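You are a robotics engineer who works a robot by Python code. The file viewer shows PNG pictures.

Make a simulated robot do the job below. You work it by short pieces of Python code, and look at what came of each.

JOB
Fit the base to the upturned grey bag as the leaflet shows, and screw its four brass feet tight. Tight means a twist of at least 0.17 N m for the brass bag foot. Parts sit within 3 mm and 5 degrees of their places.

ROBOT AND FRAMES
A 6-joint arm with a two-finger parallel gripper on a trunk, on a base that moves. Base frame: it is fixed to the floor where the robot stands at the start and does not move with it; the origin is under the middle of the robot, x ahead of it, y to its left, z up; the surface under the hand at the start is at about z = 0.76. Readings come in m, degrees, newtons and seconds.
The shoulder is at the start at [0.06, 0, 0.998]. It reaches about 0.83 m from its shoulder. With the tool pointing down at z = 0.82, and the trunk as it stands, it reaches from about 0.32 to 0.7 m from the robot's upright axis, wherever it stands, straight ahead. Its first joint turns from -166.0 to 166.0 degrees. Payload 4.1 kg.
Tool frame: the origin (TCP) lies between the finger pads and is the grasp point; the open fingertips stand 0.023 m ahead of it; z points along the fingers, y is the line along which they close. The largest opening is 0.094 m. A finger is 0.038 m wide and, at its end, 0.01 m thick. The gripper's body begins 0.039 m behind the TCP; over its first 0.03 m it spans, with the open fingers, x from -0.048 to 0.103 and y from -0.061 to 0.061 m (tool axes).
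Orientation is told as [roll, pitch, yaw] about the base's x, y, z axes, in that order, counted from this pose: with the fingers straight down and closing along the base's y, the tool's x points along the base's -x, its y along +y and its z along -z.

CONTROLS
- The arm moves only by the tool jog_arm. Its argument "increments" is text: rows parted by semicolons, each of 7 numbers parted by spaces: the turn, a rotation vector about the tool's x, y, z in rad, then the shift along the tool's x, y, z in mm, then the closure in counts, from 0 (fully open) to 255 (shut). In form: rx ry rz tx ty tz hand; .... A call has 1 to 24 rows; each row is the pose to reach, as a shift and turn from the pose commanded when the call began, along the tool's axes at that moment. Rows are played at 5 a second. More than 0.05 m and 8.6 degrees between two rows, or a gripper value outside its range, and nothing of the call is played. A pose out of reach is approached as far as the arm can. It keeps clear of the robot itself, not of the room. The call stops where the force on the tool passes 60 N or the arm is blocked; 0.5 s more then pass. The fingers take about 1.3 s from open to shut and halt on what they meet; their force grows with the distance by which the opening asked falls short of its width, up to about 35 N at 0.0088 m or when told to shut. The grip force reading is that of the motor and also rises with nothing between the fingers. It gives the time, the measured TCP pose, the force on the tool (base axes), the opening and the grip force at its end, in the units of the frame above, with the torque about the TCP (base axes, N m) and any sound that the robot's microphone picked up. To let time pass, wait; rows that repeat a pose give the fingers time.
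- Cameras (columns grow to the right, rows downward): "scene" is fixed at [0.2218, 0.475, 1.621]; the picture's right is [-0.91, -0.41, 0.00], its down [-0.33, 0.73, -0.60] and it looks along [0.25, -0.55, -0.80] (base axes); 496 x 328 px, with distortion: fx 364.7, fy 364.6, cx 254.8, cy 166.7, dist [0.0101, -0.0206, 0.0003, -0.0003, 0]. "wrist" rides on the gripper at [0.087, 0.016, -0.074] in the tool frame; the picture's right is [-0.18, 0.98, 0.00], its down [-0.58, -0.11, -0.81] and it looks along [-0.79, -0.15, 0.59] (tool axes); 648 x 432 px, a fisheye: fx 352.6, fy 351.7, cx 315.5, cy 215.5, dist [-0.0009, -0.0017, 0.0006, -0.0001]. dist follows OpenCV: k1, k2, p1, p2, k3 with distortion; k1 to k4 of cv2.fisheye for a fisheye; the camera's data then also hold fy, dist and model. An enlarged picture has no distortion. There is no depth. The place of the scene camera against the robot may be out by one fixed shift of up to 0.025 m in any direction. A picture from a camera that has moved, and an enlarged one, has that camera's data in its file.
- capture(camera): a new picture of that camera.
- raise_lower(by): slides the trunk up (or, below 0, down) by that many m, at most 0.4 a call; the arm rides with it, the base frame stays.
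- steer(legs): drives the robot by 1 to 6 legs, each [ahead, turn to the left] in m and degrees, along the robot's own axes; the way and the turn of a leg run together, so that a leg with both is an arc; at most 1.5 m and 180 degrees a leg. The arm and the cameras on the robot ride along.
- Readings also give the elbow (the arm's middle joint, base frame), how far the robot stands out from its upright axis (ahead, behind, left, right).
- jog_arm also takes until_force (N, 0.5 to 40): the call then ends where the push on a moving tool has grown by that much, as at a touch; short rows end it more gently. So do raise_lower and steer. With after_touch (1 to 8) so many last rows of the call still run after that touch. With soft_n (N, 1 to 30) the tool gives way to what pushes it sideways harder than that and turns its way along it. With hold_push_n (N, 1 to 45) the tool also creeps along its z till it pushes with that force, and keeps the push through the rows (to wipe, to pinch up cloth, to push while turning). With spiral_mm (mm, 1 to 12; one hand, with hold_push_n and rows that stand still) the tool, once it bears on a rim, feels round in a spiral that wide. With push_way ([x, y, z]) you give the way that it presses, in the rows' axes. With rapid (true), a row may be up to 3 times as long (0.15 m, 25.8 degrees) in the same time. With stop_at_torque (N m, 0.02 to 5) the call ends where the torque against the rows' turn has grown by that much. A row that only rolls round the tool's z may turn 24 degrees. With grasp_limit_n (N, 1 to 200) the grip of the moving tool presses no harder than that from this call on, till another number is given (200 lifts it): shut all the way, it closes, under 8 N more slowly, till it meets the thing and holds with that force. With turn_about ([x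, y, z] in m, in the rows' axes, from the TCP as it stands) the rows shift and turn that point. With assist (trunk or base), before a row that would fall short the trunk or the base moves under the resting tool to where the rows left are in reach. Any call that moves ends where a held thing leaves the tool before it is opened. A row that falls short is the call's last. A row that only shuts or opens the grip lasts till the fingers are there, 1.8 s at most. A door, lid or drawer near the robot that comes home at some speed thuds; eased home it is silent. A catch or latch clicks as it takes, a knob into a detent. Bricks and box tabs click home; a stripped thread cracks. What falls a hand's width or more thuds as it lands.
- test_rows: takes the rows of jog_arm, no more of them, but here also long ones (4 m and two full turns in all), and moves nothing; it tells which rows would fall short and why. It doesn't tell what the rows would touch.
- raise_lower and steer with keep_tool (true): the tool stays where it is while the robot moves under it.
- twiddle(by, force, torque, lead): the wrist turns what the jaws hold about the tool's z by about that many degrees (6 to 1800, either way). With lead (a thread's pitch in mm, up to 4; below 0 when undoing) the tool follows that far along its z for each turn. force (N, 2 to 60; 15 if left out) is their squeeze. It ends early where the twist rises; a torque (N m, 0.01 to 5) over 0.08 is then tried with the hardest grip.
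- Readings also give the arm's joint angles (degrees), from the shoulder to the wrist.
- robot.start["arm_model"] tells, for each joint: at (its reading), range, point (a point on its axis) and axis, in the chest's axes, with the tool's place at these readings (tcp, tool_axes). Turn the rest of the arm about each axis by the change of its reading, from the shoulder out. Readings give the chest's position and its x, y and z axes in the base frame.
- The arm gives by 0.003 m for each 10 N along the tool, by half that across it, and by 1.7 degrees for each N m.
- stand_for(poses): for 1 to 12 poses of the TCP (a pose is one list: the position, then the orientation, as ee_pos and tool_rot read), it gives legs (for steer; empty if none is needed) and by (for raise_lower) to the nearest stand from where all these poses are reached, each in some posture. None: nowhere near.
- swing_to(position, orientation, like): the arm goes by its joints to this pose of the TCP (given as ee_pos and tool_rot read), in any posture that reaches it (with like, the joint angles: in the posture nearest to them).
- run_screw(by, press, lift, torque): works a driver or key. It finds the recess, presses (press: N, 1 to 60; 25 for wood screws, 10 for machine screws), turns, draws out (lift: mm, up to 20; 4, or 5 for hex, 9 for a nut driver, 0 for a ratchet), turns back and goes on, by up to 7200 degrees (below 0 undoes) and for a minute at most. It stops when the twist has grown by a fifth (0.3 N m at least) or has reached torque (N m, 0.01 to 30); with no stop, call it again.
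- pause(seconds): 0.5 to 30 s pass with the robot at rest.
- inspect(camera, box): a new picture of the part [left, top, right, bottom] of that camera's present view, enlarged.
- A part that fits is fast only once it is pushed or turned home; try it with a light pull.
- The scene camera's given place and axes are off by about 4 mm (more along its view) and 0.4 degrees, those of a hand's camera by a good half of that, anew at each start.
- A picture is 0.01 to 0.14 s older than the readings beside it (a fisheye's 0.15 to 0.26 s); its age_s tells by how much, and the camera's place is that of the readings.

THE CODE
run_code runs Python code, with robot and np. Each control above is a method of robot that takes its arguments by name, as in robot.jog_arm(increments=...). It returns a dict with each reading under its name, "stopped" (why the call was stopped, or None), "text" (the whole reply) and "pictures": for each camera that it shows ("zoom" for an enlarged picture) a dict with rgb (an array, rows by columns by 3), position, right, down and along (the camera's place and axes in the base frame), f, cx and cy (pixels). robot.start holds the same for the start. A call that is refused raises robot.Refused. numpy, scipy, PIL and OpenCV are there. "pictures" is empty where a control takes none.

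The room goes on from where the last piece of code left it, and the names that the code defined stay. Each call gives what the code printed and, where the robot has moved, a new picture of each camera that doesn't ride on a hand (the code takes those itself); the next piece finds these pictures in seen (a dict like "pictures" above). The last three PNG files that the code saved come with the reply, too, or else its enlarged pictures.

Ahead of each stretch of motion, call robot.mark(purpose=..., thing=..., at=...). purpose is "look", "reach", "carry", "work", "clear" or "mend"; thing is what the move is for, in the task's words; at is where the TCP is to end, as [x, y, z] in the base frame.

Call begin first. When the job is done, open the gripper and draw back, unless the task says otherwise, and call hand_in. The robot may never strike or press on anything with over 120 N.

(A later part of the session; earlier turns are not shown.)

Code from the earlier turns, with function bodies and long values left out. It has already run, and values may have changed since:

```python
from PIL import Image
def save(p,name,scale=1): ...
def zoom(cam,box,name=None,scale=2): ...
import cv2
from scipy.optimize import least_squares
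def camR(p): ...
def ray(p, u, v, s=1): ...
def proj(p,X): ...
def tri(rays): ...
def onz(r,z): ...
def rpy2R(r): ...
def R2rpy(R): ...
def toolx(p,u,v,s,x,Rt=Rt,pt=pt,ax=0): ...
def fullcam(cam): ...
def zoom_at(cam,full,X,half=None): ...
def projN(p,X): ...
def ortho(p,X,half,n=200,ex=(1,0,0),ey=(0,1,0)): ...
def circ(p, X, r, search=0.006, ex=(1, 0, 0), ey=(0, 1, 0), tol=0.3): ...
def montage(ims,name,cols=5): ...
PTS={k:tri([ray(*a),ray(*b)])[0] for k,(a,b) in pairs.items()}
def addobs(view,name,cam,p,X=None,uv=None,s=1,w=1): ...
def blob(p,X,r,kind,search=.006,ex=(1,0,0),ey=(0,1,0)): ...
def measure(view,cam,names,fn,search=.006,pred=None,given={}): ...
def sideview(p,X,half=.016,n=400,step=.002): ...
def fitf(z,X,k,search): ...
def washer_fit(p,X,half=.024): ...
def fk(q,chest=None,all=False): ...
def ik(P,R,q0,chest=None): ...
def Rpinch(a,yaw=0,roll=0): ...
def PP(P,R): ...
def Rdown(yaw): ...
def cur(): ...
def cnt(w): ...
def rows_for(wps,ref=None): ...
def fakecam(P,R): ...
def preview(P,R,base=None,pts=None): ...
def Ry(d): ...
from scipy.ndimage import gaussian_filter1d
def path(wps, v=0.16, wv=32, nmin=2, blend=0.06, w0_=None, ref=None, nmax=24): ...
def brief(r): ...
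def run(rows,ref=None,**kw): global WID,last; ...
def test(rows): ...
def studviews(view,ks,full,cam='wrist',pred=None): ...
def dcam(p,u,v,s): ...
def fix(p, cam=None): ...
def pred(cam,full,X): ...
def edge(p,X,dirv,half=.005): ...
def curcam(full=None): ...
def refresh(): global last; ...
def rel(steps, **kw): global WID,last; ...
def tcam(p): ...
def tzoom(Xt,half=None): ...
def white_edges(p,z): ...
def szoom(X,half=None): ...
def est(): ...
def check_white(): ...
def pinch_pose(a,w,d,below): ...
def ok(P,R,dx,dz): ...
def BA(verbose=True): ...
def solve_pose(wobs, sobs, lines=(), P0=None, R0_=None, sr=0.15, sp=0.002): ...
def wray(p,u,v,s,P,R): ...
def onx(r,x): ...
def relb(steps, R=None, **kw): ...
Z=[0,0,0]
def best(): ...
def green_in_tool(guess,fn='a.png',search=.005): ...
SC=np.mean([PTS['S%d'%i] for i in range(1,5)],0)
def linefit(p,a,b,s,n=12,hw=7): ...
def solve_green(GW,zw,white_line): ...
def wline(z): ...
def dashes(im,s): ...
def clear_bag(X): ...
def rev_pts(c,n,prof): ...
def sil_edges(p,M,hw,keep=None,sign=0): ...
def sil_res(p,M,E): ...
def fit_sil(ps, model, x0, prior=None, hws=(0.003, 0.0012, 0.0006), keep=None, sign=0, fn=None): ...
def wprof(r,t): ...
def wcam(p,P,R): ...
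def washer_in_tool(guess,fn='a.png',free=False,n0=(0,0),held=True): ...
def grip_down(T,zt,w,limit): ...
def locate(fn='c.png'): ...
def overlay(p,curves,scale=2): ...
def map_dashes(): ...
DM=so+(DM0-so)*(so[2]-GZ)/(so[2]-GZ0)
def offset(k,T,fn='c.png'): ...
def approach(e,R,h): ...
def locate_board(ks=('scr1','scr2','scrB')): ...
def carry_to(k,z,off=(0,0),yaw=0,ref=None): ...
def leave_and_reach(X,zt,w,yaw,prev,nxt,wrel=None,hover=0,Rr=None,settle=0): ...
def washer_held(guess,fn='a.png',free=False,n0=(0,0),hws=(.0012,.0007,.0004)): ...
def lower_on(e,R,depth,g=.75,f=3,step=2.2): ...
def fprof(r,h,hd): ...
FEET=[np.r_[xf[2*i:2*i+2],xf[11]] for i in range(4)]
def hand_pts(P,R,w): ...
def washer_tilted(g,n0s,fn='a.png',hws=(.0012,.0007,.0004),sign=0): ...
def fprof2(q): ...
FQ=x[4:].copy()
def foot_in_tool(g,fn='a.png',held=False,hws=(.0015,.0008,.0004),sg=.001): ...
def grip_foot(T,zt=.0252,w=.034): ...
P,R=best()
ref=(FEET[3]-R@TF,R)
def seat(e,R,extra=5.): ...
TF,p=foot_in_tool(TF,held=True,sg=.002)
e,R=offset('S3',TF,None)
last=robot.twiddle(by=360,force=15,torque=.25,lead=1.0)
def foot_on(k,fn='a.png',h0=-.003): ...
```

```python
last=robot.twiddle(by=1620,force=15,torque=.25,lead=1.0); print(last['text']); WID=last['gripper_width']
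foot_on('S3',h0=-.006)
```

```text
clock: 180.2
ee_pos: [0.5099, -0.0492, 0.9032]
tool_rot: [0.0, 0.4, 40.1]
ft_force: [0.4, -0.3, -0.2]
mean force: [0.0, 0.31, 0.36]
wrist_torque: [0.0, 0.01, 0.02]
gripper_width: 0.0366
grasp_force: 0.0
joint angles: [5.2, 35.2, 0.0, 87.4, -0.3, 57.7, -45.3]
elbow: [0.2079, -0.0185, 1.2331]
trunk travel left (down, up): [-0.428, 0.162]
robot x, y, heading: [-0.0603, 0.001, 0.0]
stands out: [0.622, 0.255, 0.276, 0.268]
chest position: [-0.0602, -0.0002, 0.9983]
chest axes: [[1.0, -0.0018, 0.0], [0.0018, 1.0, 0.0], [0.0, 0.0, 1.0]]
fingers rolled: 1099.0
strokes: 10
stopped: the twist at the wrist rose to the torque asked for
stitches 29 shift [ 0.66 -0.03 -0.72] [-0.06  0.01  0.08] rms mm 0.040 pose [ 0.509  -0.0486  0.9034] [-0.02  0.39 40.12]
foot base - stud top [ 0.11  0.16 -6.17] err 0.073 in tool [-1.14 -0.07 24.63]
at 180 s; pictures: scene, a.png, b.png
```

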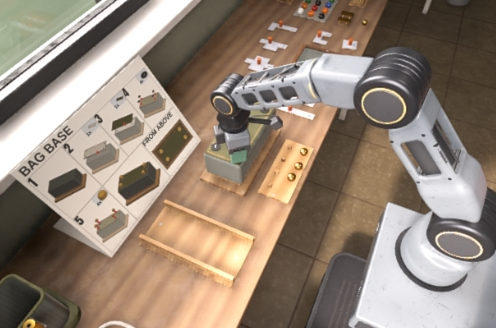

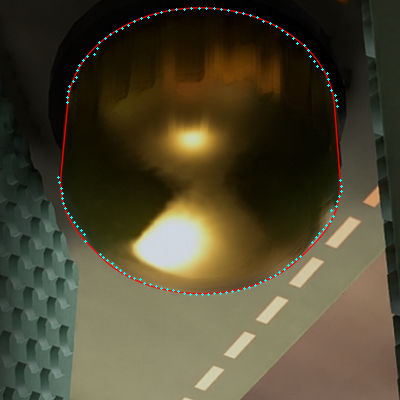

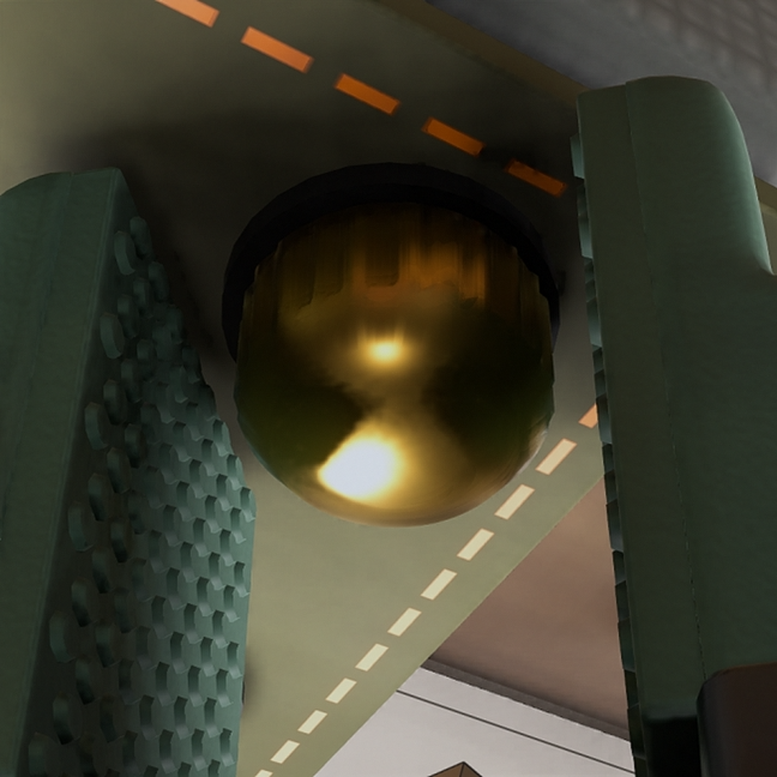

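```python
def fetch_foot(i,prev,name):
    leave_and_reach(FEET[i],.0245,.034,0,prev,name,wrel=0,hover=.005,settle=2)
    P,R=best(); T,p=foot_in_tool(R.T@(FEET[i]-P),hws=(.0025,.0012,.0006,.0004),sg=.0015); save(fullcam('wrist'),'b.png',1.2); return T
TF=fetch_foot(0,'first brass foot','second brass foot')
s7=fix(zoom('scene',[190,90,290,180],'c.png',2))
```

```text
stitches 29 shift [ 0.66 -0.03 -0.72] [-0.07  0.01  0.07] rms mm 0.041 pose [ 0.509  -0.0486  0.9034] [-0.02  0.39 40.12]
clear [0.003, 0.019, 0.029, 0.03, 0.03, 0.03, 0.029, 0.028, 0.031, 0.044, 0.061, 0.061, 0.061, 0.062, 0.062, 0.062, 0.062, 0.062, 0.062, 0.062, 0.062] every row is in reach
{'clock': 184.4, 'stopped': None, 'ee_pos': [0.376, -0.2124, 0.7972], 'tool_rot': [0.1, -0.2, 0.3], 'ft_force': [-0.1, -0.2, 1.1], 'wrist_torque': [0.02, -0.01, -0.03], 'gripper_width': 0.0334, 'grasp_force': 0.1, 'joint angles': [29.4, 35.4, 0.0, 110.0, 0.2, 34.5, -30.0]}
  >> mean force: [0.23, 0.15, -0.1] | joints allow a turn about the tool's z of: [200.0, -140.0]
foot base in tool [-0.14 -0.97 30.18] guess [ 1.4  -0.98 29.86] err 0.077
at 184 s; pictures: scene, a.png, b.png, c.png
```

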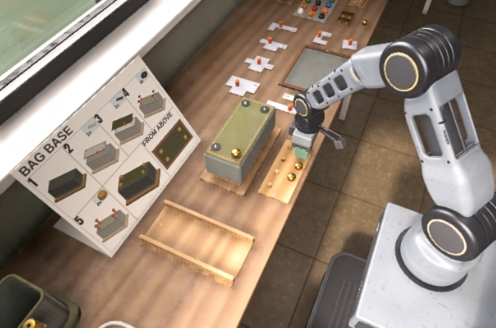

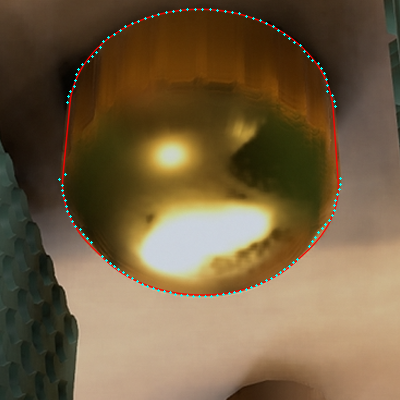

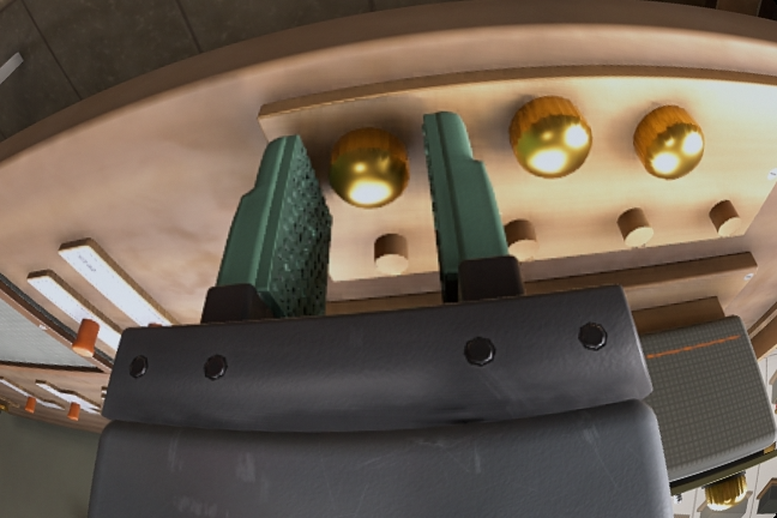

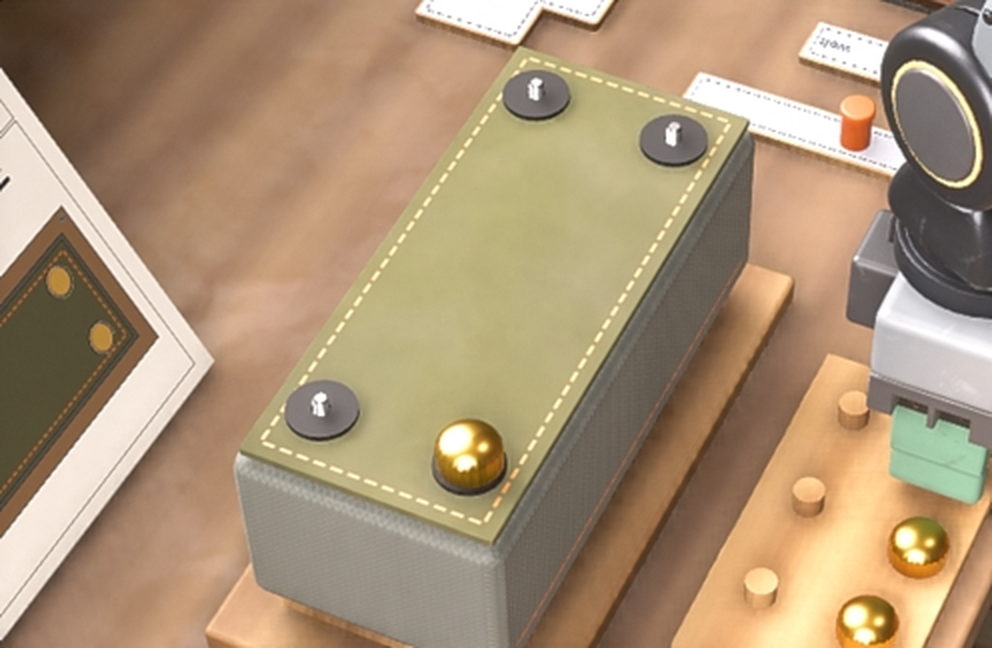

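```python
def remap():
    global DM
    D1=map_dashes(); j=np.array([np.linalg.norm(DM-d,axis=1).argmin() for d in D1]); m=np.linalg.norm(D1-DM[j],axis=1)<.003; A=DM[j][m]-SC; B=D1[m]-SC
    s=least_squares(lambda x:((A+np.cross([0,0,x[2]],A))[:,:2]+x[:2]-B[:,:2]).ravel()/.0001,[0,0,0.],loss='soft_l1',x_scale=.001).x
    print('base shift',m.sum(),(1000*s[:2]).round(2),np.degrees(s[2]).round(3)); DM=DM+np.cross([0,0,s[2]],DM-SC)+[s[0],s[1],0]
def take_and_carry(i,T,k,name):
    remap(); grip_foot(T,.0254)
    T,p=foot_in_tool(np.array([0,0,.0254]),held=True)
    P,R=best(); ref=(FEET[i]-R@T,R)
    assert .021<last['gripper_width']<.026 and np.linalg.norm(ref[0]-P)<.004
    robot.mark(purpose='carry',thing=name,at=[float(PTS[k][0]),float(PTS[k][1]),.908])
    carry_to(k,.916,off=(T[0],0),ref=ref)
    T,p=foot_in_tool(T,held=True,sg=.002); e,R=offset(k,T); return T,e,R
TF,e,R=take_and_carry(0,TF,'S1','second brass foot')
```

```text
base shift 83 [ 0.02 -0.01] -0.033
{'clock': 186.2, 'stopped': None, 'ee_pos': [0.3742, -0.2131, 0.7917], 'tool_rot': [0.1, -0.1, 0.0], 'ft_force': [0.2, 0.0, -0.1], 'wrist_torque': [0.02, 0.05, -0.01], 'gripper_width': 0.0231, 'grasp_force': 12.5, 'joint angles': [29.6, 36.2, 0.0, 109.9, 0.2, 33.9, -30.0]}
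  >> joints allow a turn about the tool's z of: [200.0, -140.0]
foot base in tool [-0.29 -0.16 24.55] guess [ 0.   0.  25.4] err 0.056
clear [0.062, 0.058, 0.047, 0.039, 0.045, 0.031, 0.024, 0.027, 0.028, 0.028, 0.026, 0.017, 0.01, 0.007, 0.007, 0.007] every row is in reach
{'clock': 189.5, 'stopped': None, 'ee_pos': [0.572, -0.2305, 0.9158], 'tool_rot': [0.1, 0.2, 0.1], 'ft_force': [-0.5, 0.2, -0.4], 'wrist_torque': [-0.01, 0.04, 0.0], 'gripper_width': 0.023, 'grasp_force': 12.3, 'joint angles': [21.8, 56.7, 0.0, 47.1, 0.1, 76.2, -22.1]}
  >> mean force: [0.32, -0.46, -0.04] | joints allow a turn about the tool's z of: [190.0, -150.0]
foot base in tool [-0.33 -0.11 24.59] guess [-0.29 -0.16 24.55] err 0.046
stitches 18 shift [-0.99 -0.27 -0.09] [-0.04 -0.02 -0.01] rms mm 0.032 pose [ 0.5706 -0.2302  0.9157] [0.13 0.11 0.13]
part - stud top [ 1.49 -1.82  6.2 ]
at 190 s; pictures: scene, a.png, c.png
```

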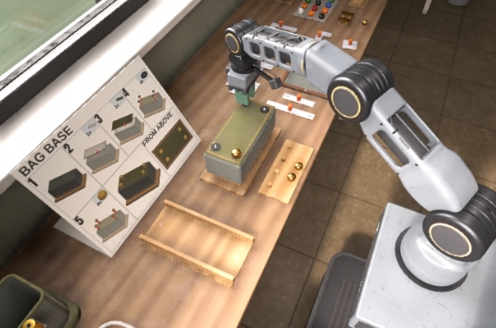

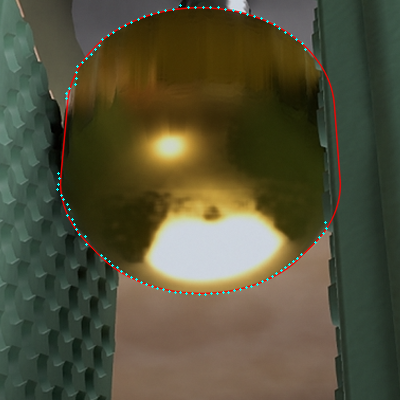

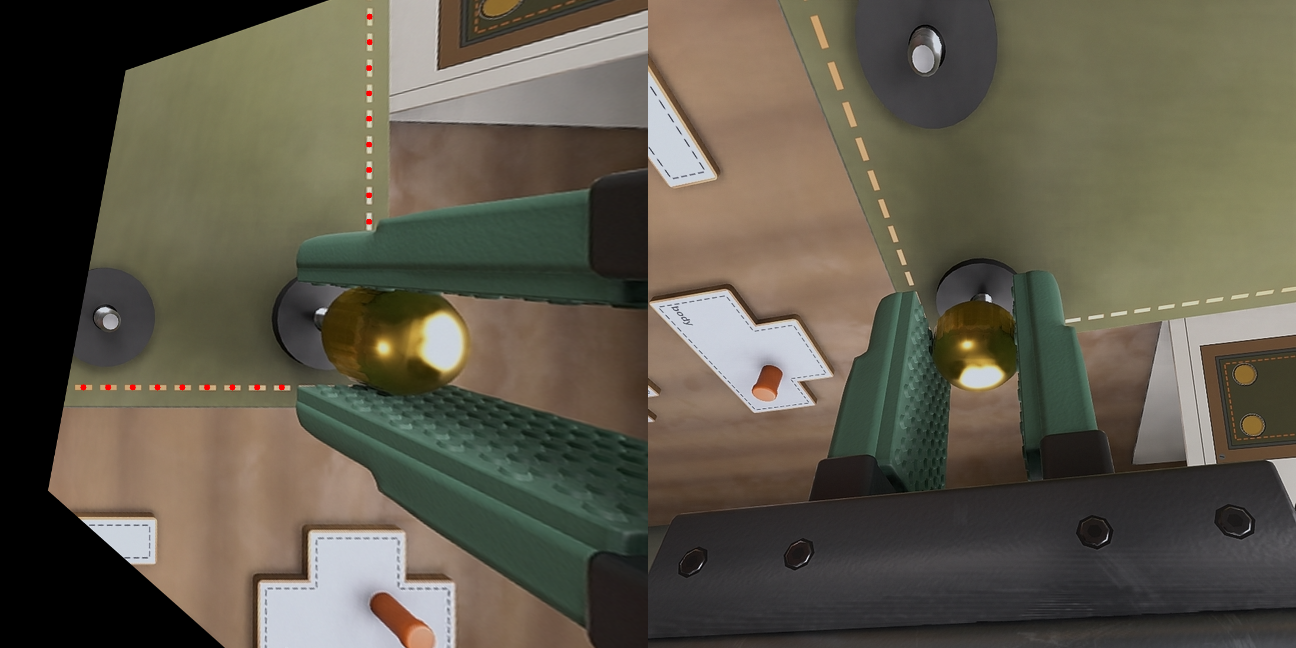

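```python
def seat(e,R,extra=4.5,g=.82):
    dx,dy=-g*e[0],-g*e[1]; h=e[2]
    zs=list(np.linspace(0,h-1,int(np.ceil((h-1)/1.8))+1)[1:])+list(np.arange(h-.1,h+extra,.8))
    return relb([(Z,[dx,dy,-z],0) for z in zs],R,until_force=3)
seat(e,R)
TF,p=foot_in_tool(TF,held=True,sg=.002); e,R=offset('S1',TF,None); save(p,'b.png',1.2)
```

```text
{'clock': 191.8, 'stopped': "stopped in row 9: the force on the tool changed by as much as was asked; the commanded pose now lies on the row's line, as far along as the tool got", 'ee_pos': [0.5692, -0.2277, 0.9068], 'tool_rot': [0.1, 0.1, 0.1], 'ft_force': [1.2, 0.0, 0.6], 'wrist_torque': [-0.01, -0.04, -0.01], 'gripper_width': 0.023, 'grasp_force': 12.8, 'joint angles': [21.7, 56.4, 0.0, 49.3, 0.1, 74.5, -22.0]}
  >> joints allow a turn about the tool's z of: [190.0, -150.0] | stopped in row 9: the force on the tool changed by as much as was asked; the commanded pose now lies on the row's line, as far along as the tool got
foot base in tool [-0.72 -0.07 24.71] guess [-0.33 -0.11 24.59] err 0.054
stitches 16 shift [-1.7  -1.12 -0.46] [-0.   -0.01 -0.03] rms mm 0.034 pose [ 0.5689 -0.2283  0.9073] [0.05 0.05 0.11]
part - stud top [ 0.17  0.01 -2.25]
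at 192 s; pictures: scene, a.png, b.png
```

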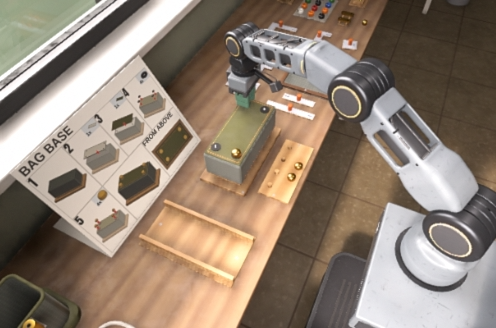

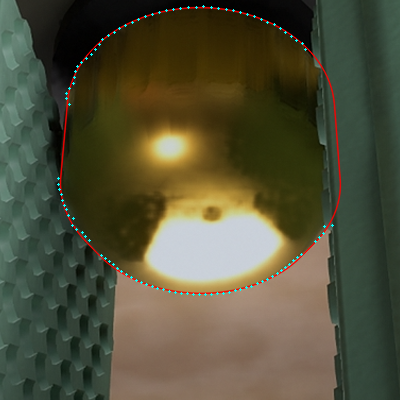

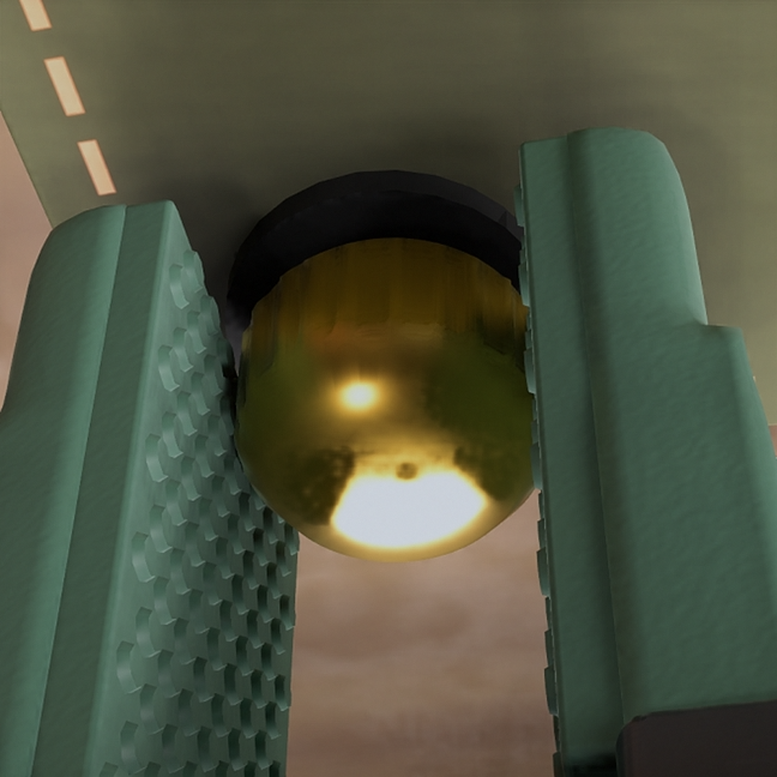

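```python
robot.mark(purpose='work',thing='second brass foot',at=[float(PTS['S1'][0]),float(PTS['S1'][1]),.904])
last=robot.twiddle(by=1800,force=15,torque=.25,lead=.85); brief(last); WID=last['gripper_width']
foot_on('S1',h0=-.006)
```

```text
{'clock': 262.4, 'stopped': 'the twist at the wrist rose to the torque asked for', 'ee_pos': [0.5694, -0.2277, 0.9035], 'tool_rot': [-0.2, 0.3, 39.9], 'ft_force': [0.2, 0.9, 0.0], 'wrist_torque': [0.01, -0.02, 0.01], 'gripper_width': 0.0368, 'grasp_force': 0.1, 'joint angles': [21.6, 56.7, 0.0, 49.5, -0.3, 73.9, -61.5]}
  >> mean force: [-0.11, -0.02, 0.48] | fingers rolled: 1459.0 | strokes: 12 | stopped: the twist at the wrist rose to the torque asked for
stitches 17 shift [ 0.39 -0.11  0.57] [ 0.05 -0.    0.01] rms mm 0.050 pose [ 0.5691 -0.2285  0.9022] [-0.07  0.32 39.91]
foot base - stud top [ 0.1   0.17 -6.08] err 0.069 in tool [-0.59 -0.05 23.36]
at 262 s; pictures: scene, a.png, b.png
```

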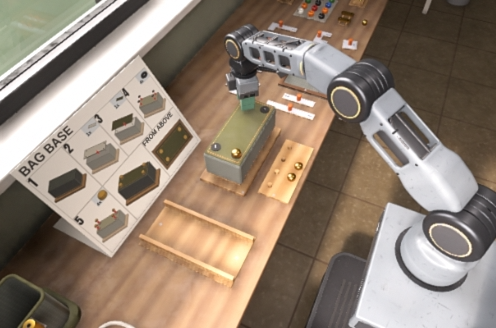

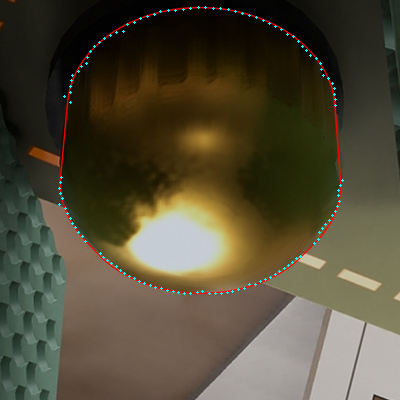

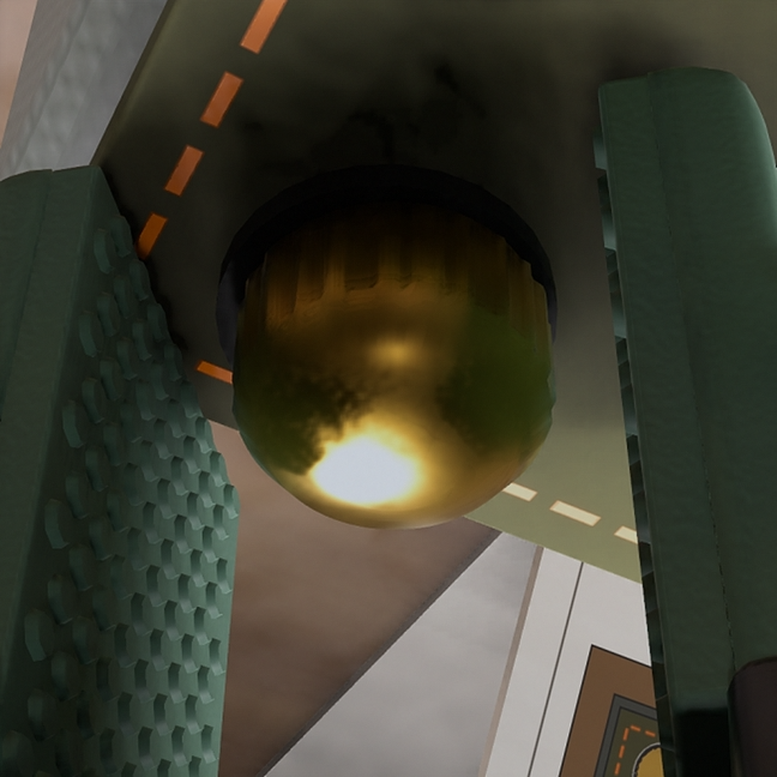

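```python
rel([(Z,[-.4,0,-1.8],.032),(Z,[-.4,0,-1.8],0)],grasp_limit_n=200)
r=rel([([0,0,a],Z,0) for a in (.5,1,1.5,2,2,2)],stop_at_torque=.3)
```

```text
{'clock': 263.1, 'stopped': None, 'ee_pos': [0.5707, -0.2278, 0.9046], 'tool_rot': [-0.1, 0.3, 39.9], 'ft_force': [-0.9, 0.7, 0.7], 'wrist_torque': [-0.01, 0.05, 0.03], 'gripper_width': 0.023, 'grasp_force': 35.1, 'joint angles': [21.6, 56.7, 0.0, 49.3, -0.3, 74.1, -61.5]}
  >> joints allow a turn about the tool's z of: [230.0, -110.0]
{'clock': 265.6, 'stopped': None, 'ee_pos': [0.5709, -0.2277, 0.9046], 'tool_rot': [0.2, 0.3, 38.4], 'ft_force': [-1.3, 0.1, -0.5], 'wrist_torque': [-0.1, -0.08, 0.18], 'gripper_width': 0.023, 'grasp_force': 35.3, 'joint angles': [21.6, 56.8, 0.0, 49.0, -0.3, 74.4, -60.0]}
  >> mean force: [-0.41, 0.22, 0.52] | joints allow a turn about the tool's z of: [230.0, -110.0]
at 266 s; pictures: scene
```

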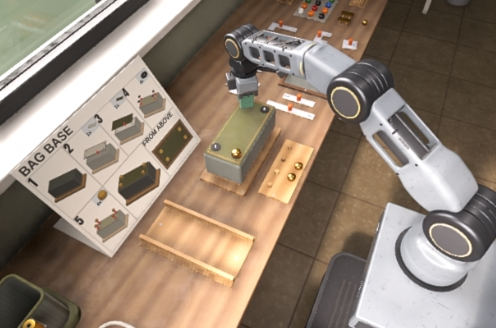

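```python
pa=tzoom([0,0,.018],60)
r=rel([([0,0,a],Z,0) for a in (.5,1,1.5,1.5)],stop_at_torque=.15)
pb=tzoom([0,0,.018],60); montage([pa['rgb'],pb['rgb']],'a.png')
```

```text
{'clock': 267.1, 'stopped': None, 'ee_pos': [0.571, -0.2277, 0.9047], 'tool_rot': [0.1, 0.4, 36.8], 'ft_force': [-1.8, -0.3, 0.1], 'wrist_torque': [-0.02, -0.05, 0.22], 'gripper_width': 0.023, 'grasp_force': 34.8, 'joint angles': [21.6, 56.9, 0.0, 48.9, -0.3, 74.5, -58.3]}
  >> joints allow a turn about the tool's z of: [230.0, -110.0]
at 267 s; pictures: scene, a.png
```

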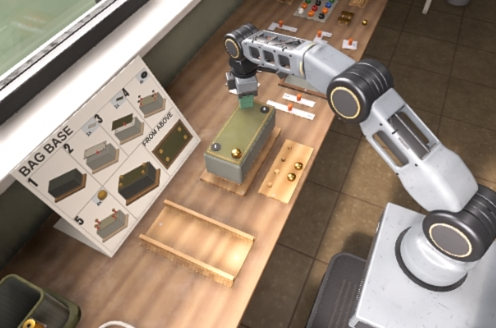

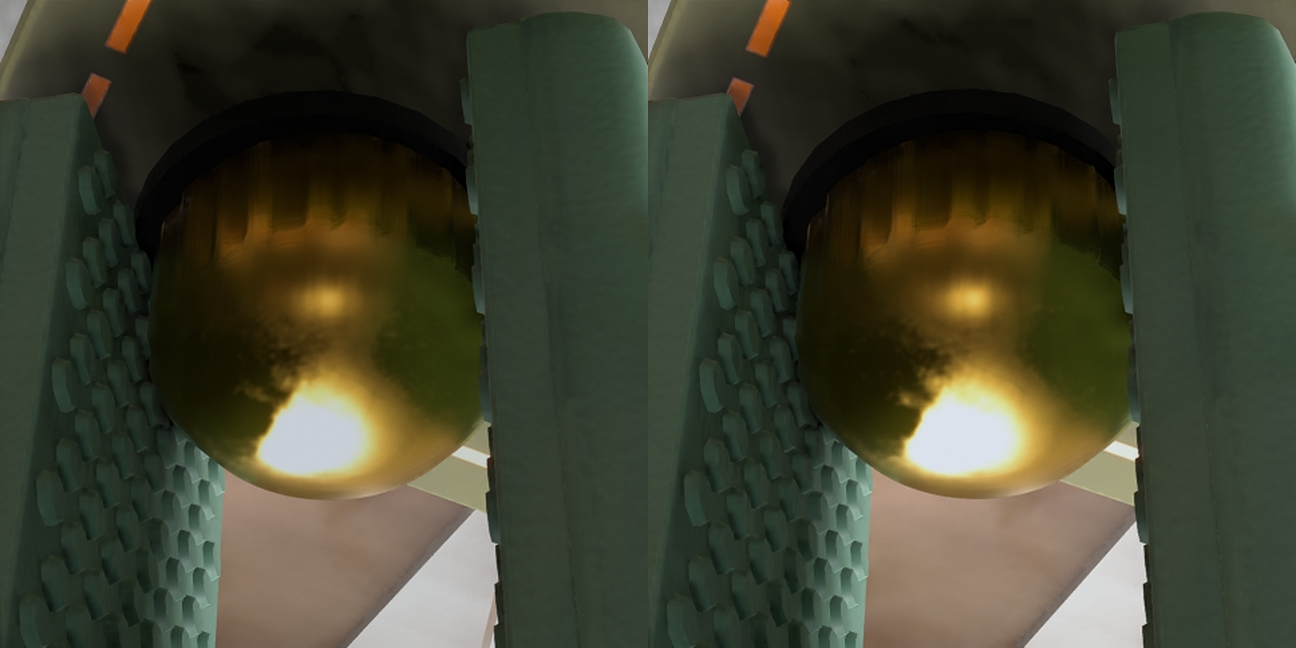

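```python
def knurl(p,T):
    a=np.radians(np.linspace(-55,65,1201)); h=np.linspace(.003,.0075,30)
    P=T+np.stack([.0119*np.cos(a)[None]+0*h[:,None],.0119*np.sin(a)[None]+0*h[:,None],-h[:,None]+0*a[None]],-1); uv=projN(p,P).astype(np.float32)
    im=cv2.remap(p['rgb'].astype(np.float32),uv[...,0],uv[...,1],cv2.INTER_CUBIC); s=np.log(im[...,0].mean(0)+5); return gaussian_filter1d(s,3)-gaussian_filter1d(s,50),im
def kshift(pa,pb,T):
    (a,ia),(b,ib)=knurl(pa,T),knurl(pb,T); out=[]
    for lo,hi in[(70,400),(400,800),(800,1130)]:
        c=[a[lo:hi]@b[lo+k:hi+k] for k in range(-60,61)]; out.append((np.argmax(c)-60)/10)
    Image.fromarray(np.clip(np.repeat(np.r_[ia,ib],5,0)*2.5,0,255).astype(np.uint8)).save('a.png'); return out
T,p=foot_in_tool(np.array([0,0,.0252]),held=True,fn=None,sg=.002); print(kshift(pa,pb,T))
```

```text
foot base in tool [-0.37 -0.1  24.92] guess [ 0.   0.  25.2] err 0.063
[np.float64(-1.6), np.float64(-1.5), np.float64(-1.6)]
at 267 s; pictures: a.png
```

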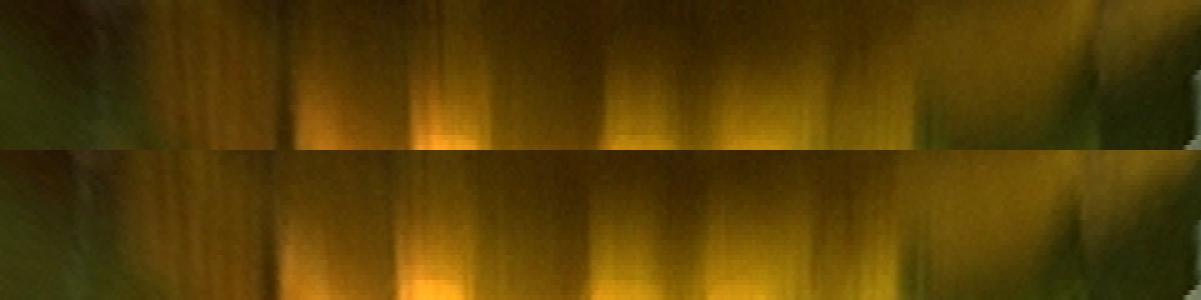

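```python
def fetch_foot(i,prev,name,wrel=0):
    leave_and_reach(FEET[i],.0245,.034,0,prev,name,wrel=wrel,hover=.005,settle=2)
    P,R=best(); T,p=foot_in_tool(R.T@(FEET[i]-P),hws=(.0025,.0012,.0006,.0004),sg=.0015); save(fullcam('wrist'),'b.png',1.2); return T
TF=fetch_foot(2,'second brass foot','third brass foot',wrel=.034)
s7=fix(zoom('scene',[190,90,290,180],'c.png',2))
```

```text
{'clock': 267.8, 'stopped': None, 'ee_pos': [0.5704, -0.2287, 0.9048], 'tool_rot': [0.1, 0.4, 36.8], 'ft_force': [-0.3, 0.5, 0.1], 'wrist_torque': [-0.02, 0.0, -0.02], 'gripper_width': 0.0337, 'grasp_force': 0.1, 'joint angles': [21.6, 56.9, 0.0, 48.8, -0.3, 74.6, -58.3]}
  >> mean force: [-0.43, 0.42, -1.28] | joints allow a turn about the tool's z of: [230.0, -110.0]
stitches 16 shift [-1.27  0.22  0.06] [-0.03 -0.07  0.14] rms mm 0.031 pose [ 0.5696 -0.2284  0.9045] [ 0.    0.39 36.75]
clear [0.004, 0.02, 0.03, 0.03, 0.03, 0.03, 0.029, 0.028, 0.038, 0.057, 0.061, 0.061, 0.061, 0.061, 0.061, 0.061, 0.061, 0.061, 0.061, 0.061] every row is in reach
{'clock': 271.9, 'stopped': None, 'ee_pos': [0.3766, -0.1116, 0.797], 'tool_rot': [-0.1, -0.3, -0.3], 'ft_force': [-0.6, 0.9, 0.9], 'wrist_torque': [0.0, 0.03, 0.0], 'gripper_width': 0.0337, 'grasp_force': 0.0, 'joint angles': [16.4, 31.1, 0.0, 118.9, 0.0, 29.8, -16.3]}
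  >> mean force: [0.08, -0.13, 0.09] | joints allow a turn about the tool's z of: [190.0, -150.0]
foot base in tool [ 1.02 -1.34 28.45] guess [ 2.41 -1.52 28.9 ] err 0.065
at 272 s; pictures: scene, a.png, b.png, c.png
```

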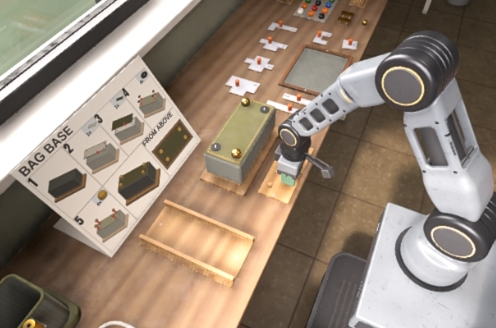

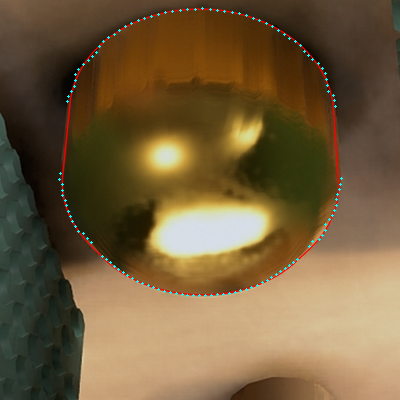

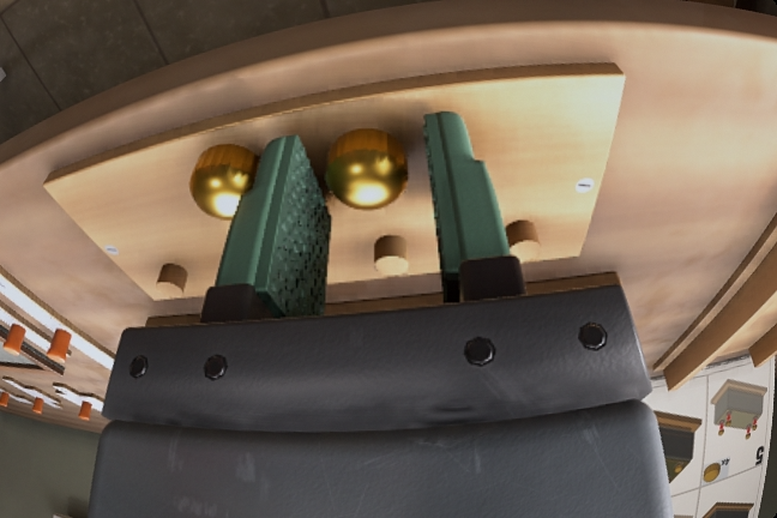

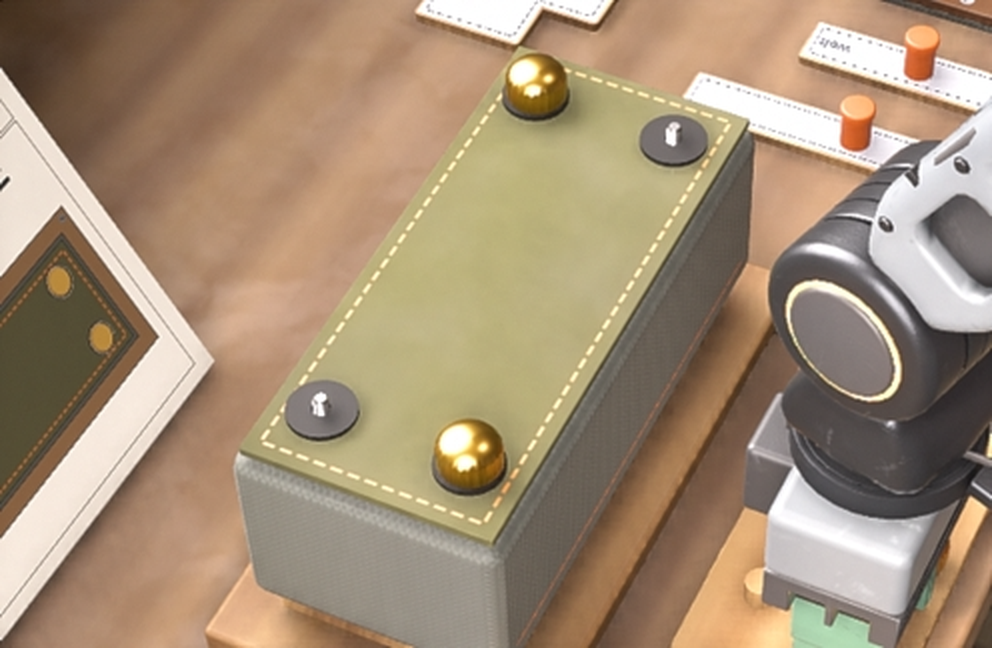

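```python
def take_and_carry(i,T,k,name,zt=.0262,bias=(0,0)):
    remap(); grip_foot(T,zt)
    T,p=foot_in_tool(np.array([0,0,zt]),held=True)
    P,R=best(); ref=(FEET[i]-R@T,R)
    assert .021<last['gripper_width']<.026 and np.linalg.norm(ref[0]-P)<.004
    robot.mark(purpose='carry',thing=name,at=[float(PTS[k][0]),float(PTS[k][1]),.909])
    carry_to(k,.917,off=(T[0]+bias[0],bias[1]),ref=ref)
    T,p=foot_in_tool(T,held=True,sg=.002); e,R=offset(k,T); return T,e,R
TF,e,R=take_and_carry(2,TF,'S4','third brass foot',bias=(-.0007,0))
```

```text
base shift 78 [-0.01  0.02] -0.004
{'clock': 273.6, 'stopped': None, 'ee_pos': [0.3752, -0.1122, 0.7931], 'tool_rot': [-0.1, -0.3, -0.3], 'ft_force': [0.0, 0.0, 0.0], 'wrist_torque': [0.0, -0.03, 0.03], 'gripper_width': 0.023, 'grasp_force': 12.2, 'joint angles': [16.6, 31.3, 0.0, 119.1, 0.1, 29.3, -16.5]}
  >> joints allow a turn about the tool's z of: [190.0, -150.0]
foot base in tool [-0.47 -0.12 25.91] guess [ 0.   0.  26.2] err 0.047
clear [0.062, 0.058, 0.047, 0.039, 0.046, 0.031, 0.024, 0.027, 0.028, 0.028, 0.026, 0.017, 0.011, 0.008, 0.008, 0.008] every row is in reach
{'clock': 276.9, 'stopped': None, 'ee_pos': [0.57, -0.049, 0.9164], 'tool_rot': [-0.1, 0.1, -0.2], 'ft_force': [0.4, -0.3, -0.2], 'wrist_torque': [0.01, 0.0, 0.01], 'gripper_width': 0.023, 'grasp_force': 13.2, 'joint angles': [4.7, 45.4, 0.0, 67.3, -0.2, 67.4, -4.5]}
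  >> mean force: [0.07, -0.51, -0.42] | joints allow a turn about the tool's z of: [170.0, -160.0]
foot base in tool [-0.49 -0.09 25.89] guess [-0.47 -0.12 25.91] err 0.043
stitches 15 shift [-0.31  0.38  0.75] [-0.05  0.12  0.06] rms mm 0.053 pose [ 0.5694 -0.0482  0.9174] [-0.09  0.2  -0.16]
part - stud top [0.1  0.05 6.64]
at 277 s; pictures: scene, a.png, c.png
```

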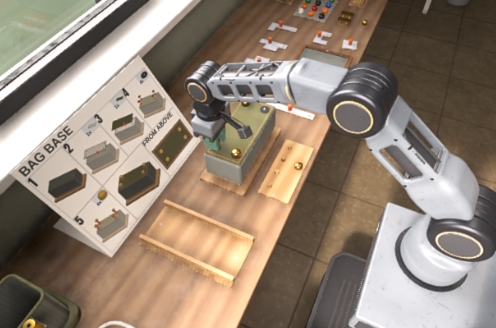

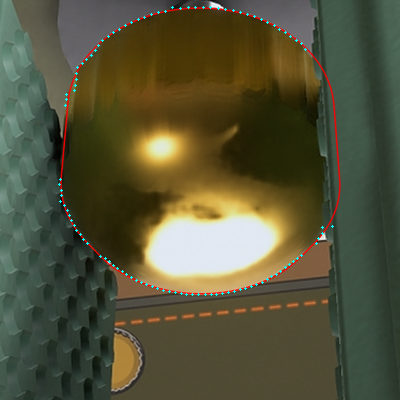

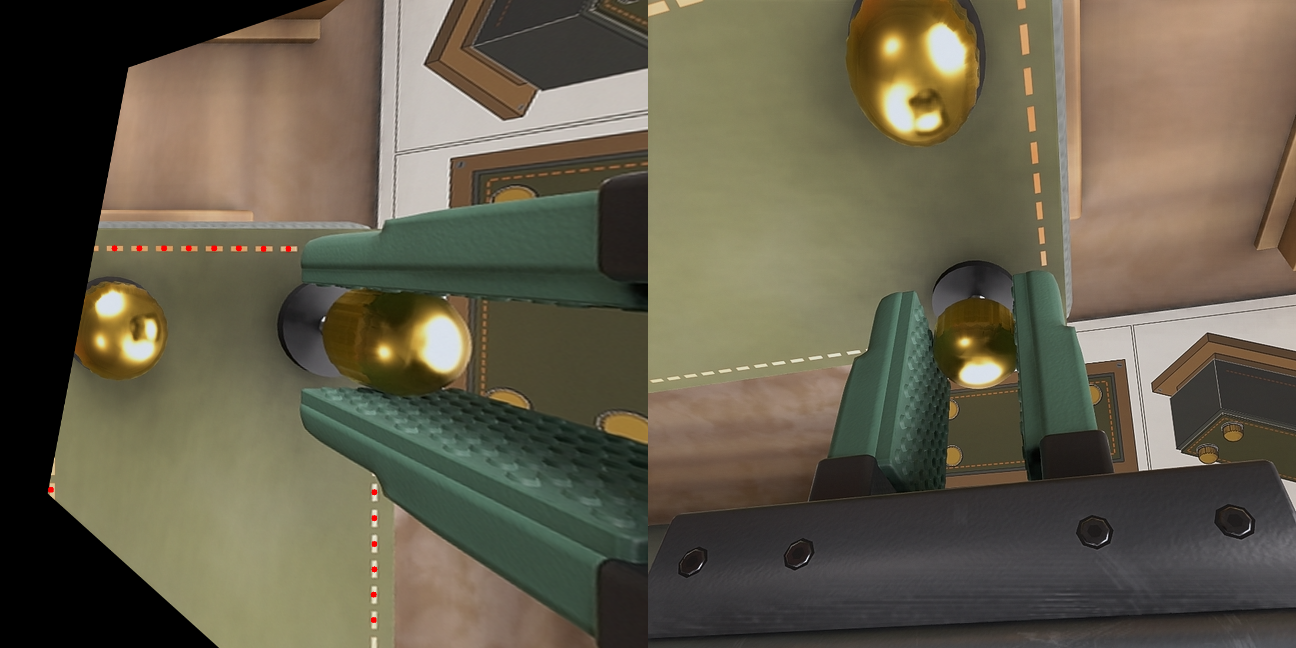

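```python
def seat_and_screw(k,T,e,R,name):
    global last,WID
    seat(e,R)
    T,p=foot_in_tool(T,held=True,sg=.002); e,R=offset(k,T,None); save(p,'b.png',1.2)
    if np.hypot(*e[:2])<.6 and -2.9<e[2]<-1.5:
        robot.mark(purpose='work',thing=name,at=[float(PTS[k][0]),float(PTS[k][1]),.904])
        last=robot.twiddle(by=1800,force=15,torque=.25,lead=.9); brief(last); WID=last['gripper_width']
        foot_on(k,h0=-.006)
    return T,e,R
TF,e,R=seat_and_screw('S4',TF,e,R,'third brass foot')
```

```text
{'clock': 279.2, 'stopped': "stopped in row 9: the force on the tool changed by as much as was asked; the commanded pose now lies on the row's line, as far along as the tool got", 'ee_pos': [0.5686, -0.0486, 0.9097], 'tool_rot': [-0.1, 0.1, -0.2], 'ft_force': [0.4, 0.0, 0.3], 'wrist_torque': [-0.01, -0.02, 0.04], 'gripper_width': 0.023, 'grasp_force': 12.8, 'joint angles': [4.7, 45.9, 0.0, 67.8, -0.1, 66.3, -4.5]}
  >> joints allow a turn about the tool's z of: [170.0, -160.0] | stopped in row 9: the force on the tool changed by as much as was asked; the commanded pose now lies on the row's line, as far along as the tool got
foot base in tool [-0.59 -0.05 26.11] guess [-0.49 -0.09 25.89] err 0.048
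stitches 14 shift [-0.67 -0.34 -0.5 ] [ 0.03 -0.07 -0.04] rms mm 0.113 pose [ 0.5694 -0.0483  0.9088] [-0.2   0.01 -0.26]
part - stud top [ 0.23 -0.07 -2.25]
{'clock': 350.5, 'stopped': 'the twist at the wrist rose to the torque asked for', 'ee_pos': [0.5701, -0.0483, 0.9032], 'tool_rot': [-0.1, 0.5, 42.8], 'ft_force': [0.1, 0.2, 0.3], 'wrist_torque': [-0.02, 0.02, -0.02], 'gripper_width': 0.0368, 'grasp_force': 0.1, 'joint angles': [4.6, 46.6, 0.0, 67.8, -0.3, 65.9, -47.3]}
  >> mean force: [-0.08, -0.05, -0.13] | fingers rolled: 1452.0 | strokes: 12 | stopped: the twist at the wrist rose to the torque asked for
stitches 19 shift [ 1.43 -0.24 -1.68] [ 0.01  0.05 -0.16] rms mm 0.058 pose [ 0.5698 -0.0482  0.9026] [-0.02  0.39 42.61]
foot base - stud top [ 0.11  0.11 -6.12] err 0.057 in tool [-0.18 -0.03 23.82]
at 351 s; pictures: scene, a.png, b.png
```

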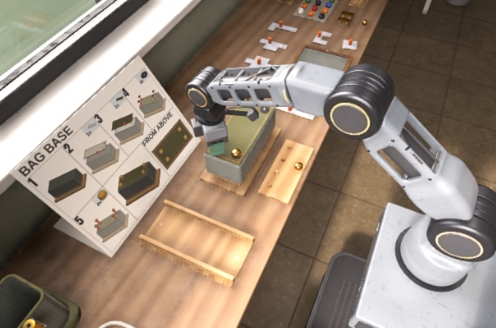

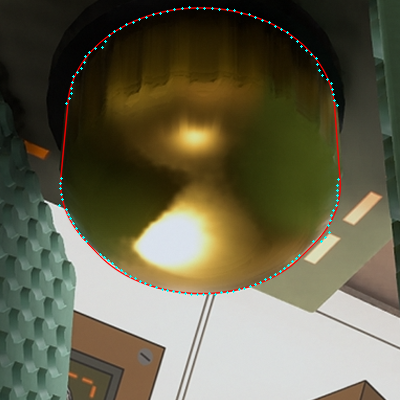

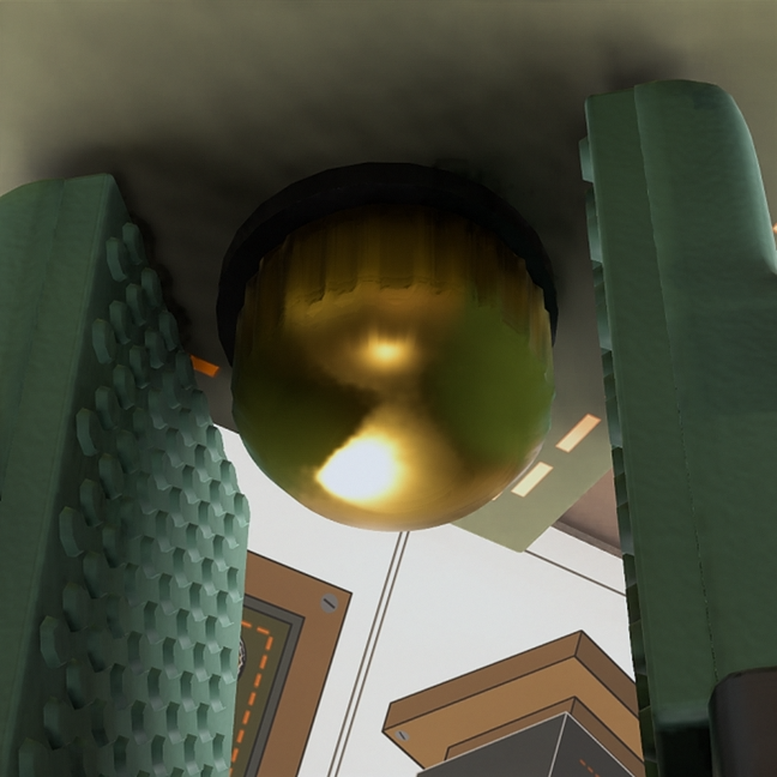

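```python
def confirm(up):
    rel([(Z,[0,0,-up],.032),(Z,[0,0,-up],0)],grasp_limit_n=200)
    T,p=foot_in_tool(np.array([0,0,.025]),held=True,fn=None,sg=.002); pa=tzoom([0,0,.018],60); _,Ra=locate(None)
    rel([([0,0,a],Z,0) for a in (1,2,3,4,4)],stop_at_torque=.32)
    pb=tzoom([0,0,.018],60); _,Rb=locate(None); print('hand turned',R2rpy(Ra)[2]-R2rpy(Rb)[2],'foot against hand',kshift(pa,pb,T))
confirm(1.3)
```

```text
{'clock': 351.4, 'stopped': None, 'ee_pos': [0.5692, -0.0473, 0.9034], 'tool_rot': [-0.1, 0.5, 42.8], 'ft_force': [0.1, -0.3, 0.1], 'wrist_torque': [-0.03, 0.03, -0.01], 'gripper_width': 0.0219, 'grasp_force': 34.7, 'joint angles': [4.6, 46.5, 0.0, 67.7, -0.3, 66.0, -47.4]}
  >> joints allow a turn about the tool's z of: [220.0, -120.0]
foot base in tool [-0.16 -0.07 25.06] guess [ 0.  0. 25.] err 0.064
stitches 18 shift [ 1.11 -0.3   0.4 ] [-0.01  0.03 -0.03] rms mm 0.025 pose [ 0.5699 -0.0481  0.9037] [ 0.03  0.5  42.82]
{'clock': 352.6, 'stopped': 'stopped in row 3: the torque grew by the amount asked; the commanded pose is now the measured one', 'ee_pos': [0.5692, -0.0473, 0.9034], 'tool_rot': [0.0, 0.4, 40.9], 'ft_force': [0.8, 0.1, -0.1], 'wrist_torque': [-0.05, -0.04, -0.06], 'gripper_width': 0.0218, 'grasp_force': 34.9, 'joint angles': [4.6, 46.5, 0.0, 67.8, -0.3, 66.0, -45.5]}
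  >> joints allow a turn about the tool's z of: [210.0, -120.0] | stopped in row 3: the torque grew by the amount asked; the commanded pose is now the measured one
stitches 19 shift [-0.31  0.74  0.16] [0.01 0.01 0.04] rms mm 0.026 pose [ 0.5699 -0.0481  0.9037] [-0.06  0.46 40.87]
hand turned 1.9443214438578025 foot against hand [np.float64(-1.5), np.float64(-1.8), np.float64(-1.8)]
at 353 s; pictures: scene, a.png
```

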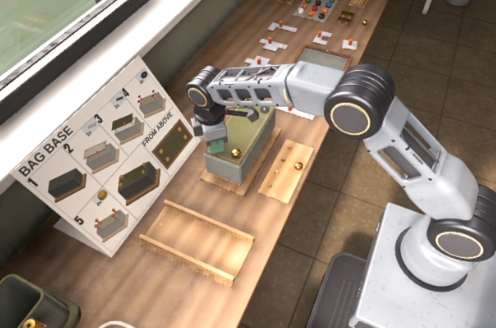

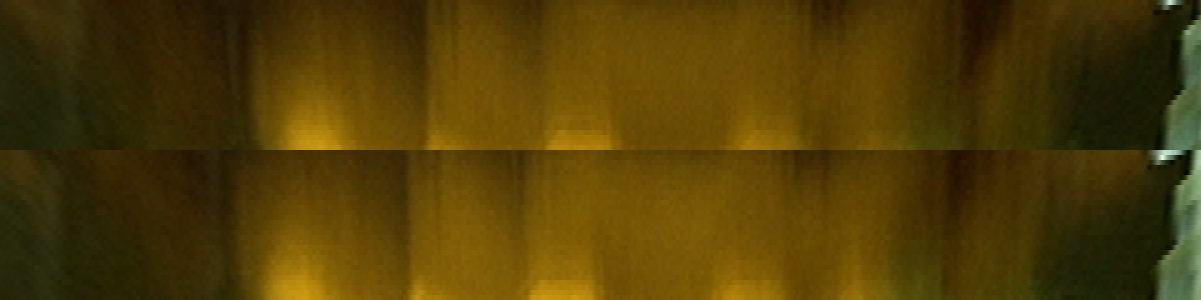

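```python
FEET[1]=FEET[1].copy()
TF=fetch_foot(1,'third brass foot','fourth brass foot',wrel=.034)
s7=fix(zoom('scene',[190,90,290,180],'c.png',2))
```

```text
{'clock': 353.6, 'stopped': None, 'ee_pos': [0.5692, -0.0472, 0.9032], 'tool_rot': [0.0, 0.4, 41.0], 'ft_force': [-0.5, -0.4, 1.1], 'wrist_torque': [-0.02, 0.02, 0.02], 'gripper_width': 0.0341, 'grasp_force': 0.0, 'joint angles': [4.6, 46.5, 0.0, 67.7, -0.3, 66.0, -45.5]}
  >> mean force: [-0.01, -0.02, 0.24] | joints allow a turn about the tool's z of: [210.0, -120.0]
stitches 19 shift [-0.24  0.72  0.2 ] [ 0.05 -0.02  0.06] rms mm 0.044 pose [ 0.5699 -0.0481  0.9036] [-0.04  0.44 40.93]
clear [0.003, 0.019, 0.029, 0.03, 0.03, 0.03, 0.029, 0.027, 0.03, 0.045, 0.062, 0.064, 0.066, 0.066, 0.066, 0.066, 0.066, 0.066, 0.066, 0.066, 0.066] every row is in reach
{'clock': 357.9, 'stopped': None, 'ee_pos': [0.3719, -0.157, 0.7965], 'tool_rot': [0.1, 0.1, -0.1], 'ft_force': [0.0, -1.0, -0.4], 'wrist_torque': [0.01, 0.01, 0.0], 'gripper_width': 0.0341, 'grasp_force': 0.1, 'joint angles': [22.9, 32.4, 0.0, 116.1, 0.1, 31.7, -23.1]}
  >> mean force: [-0.06, 0.01, -0.41] | joints allow a turn about the tool's z of: [190.0, -150.0]
foot base in tool [ 0.22  0.   29.07] guess [ 1.65 -0.46 28.85] err 0.063
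at 358 s; pictures: scene, a.png, b.png, c.png
```

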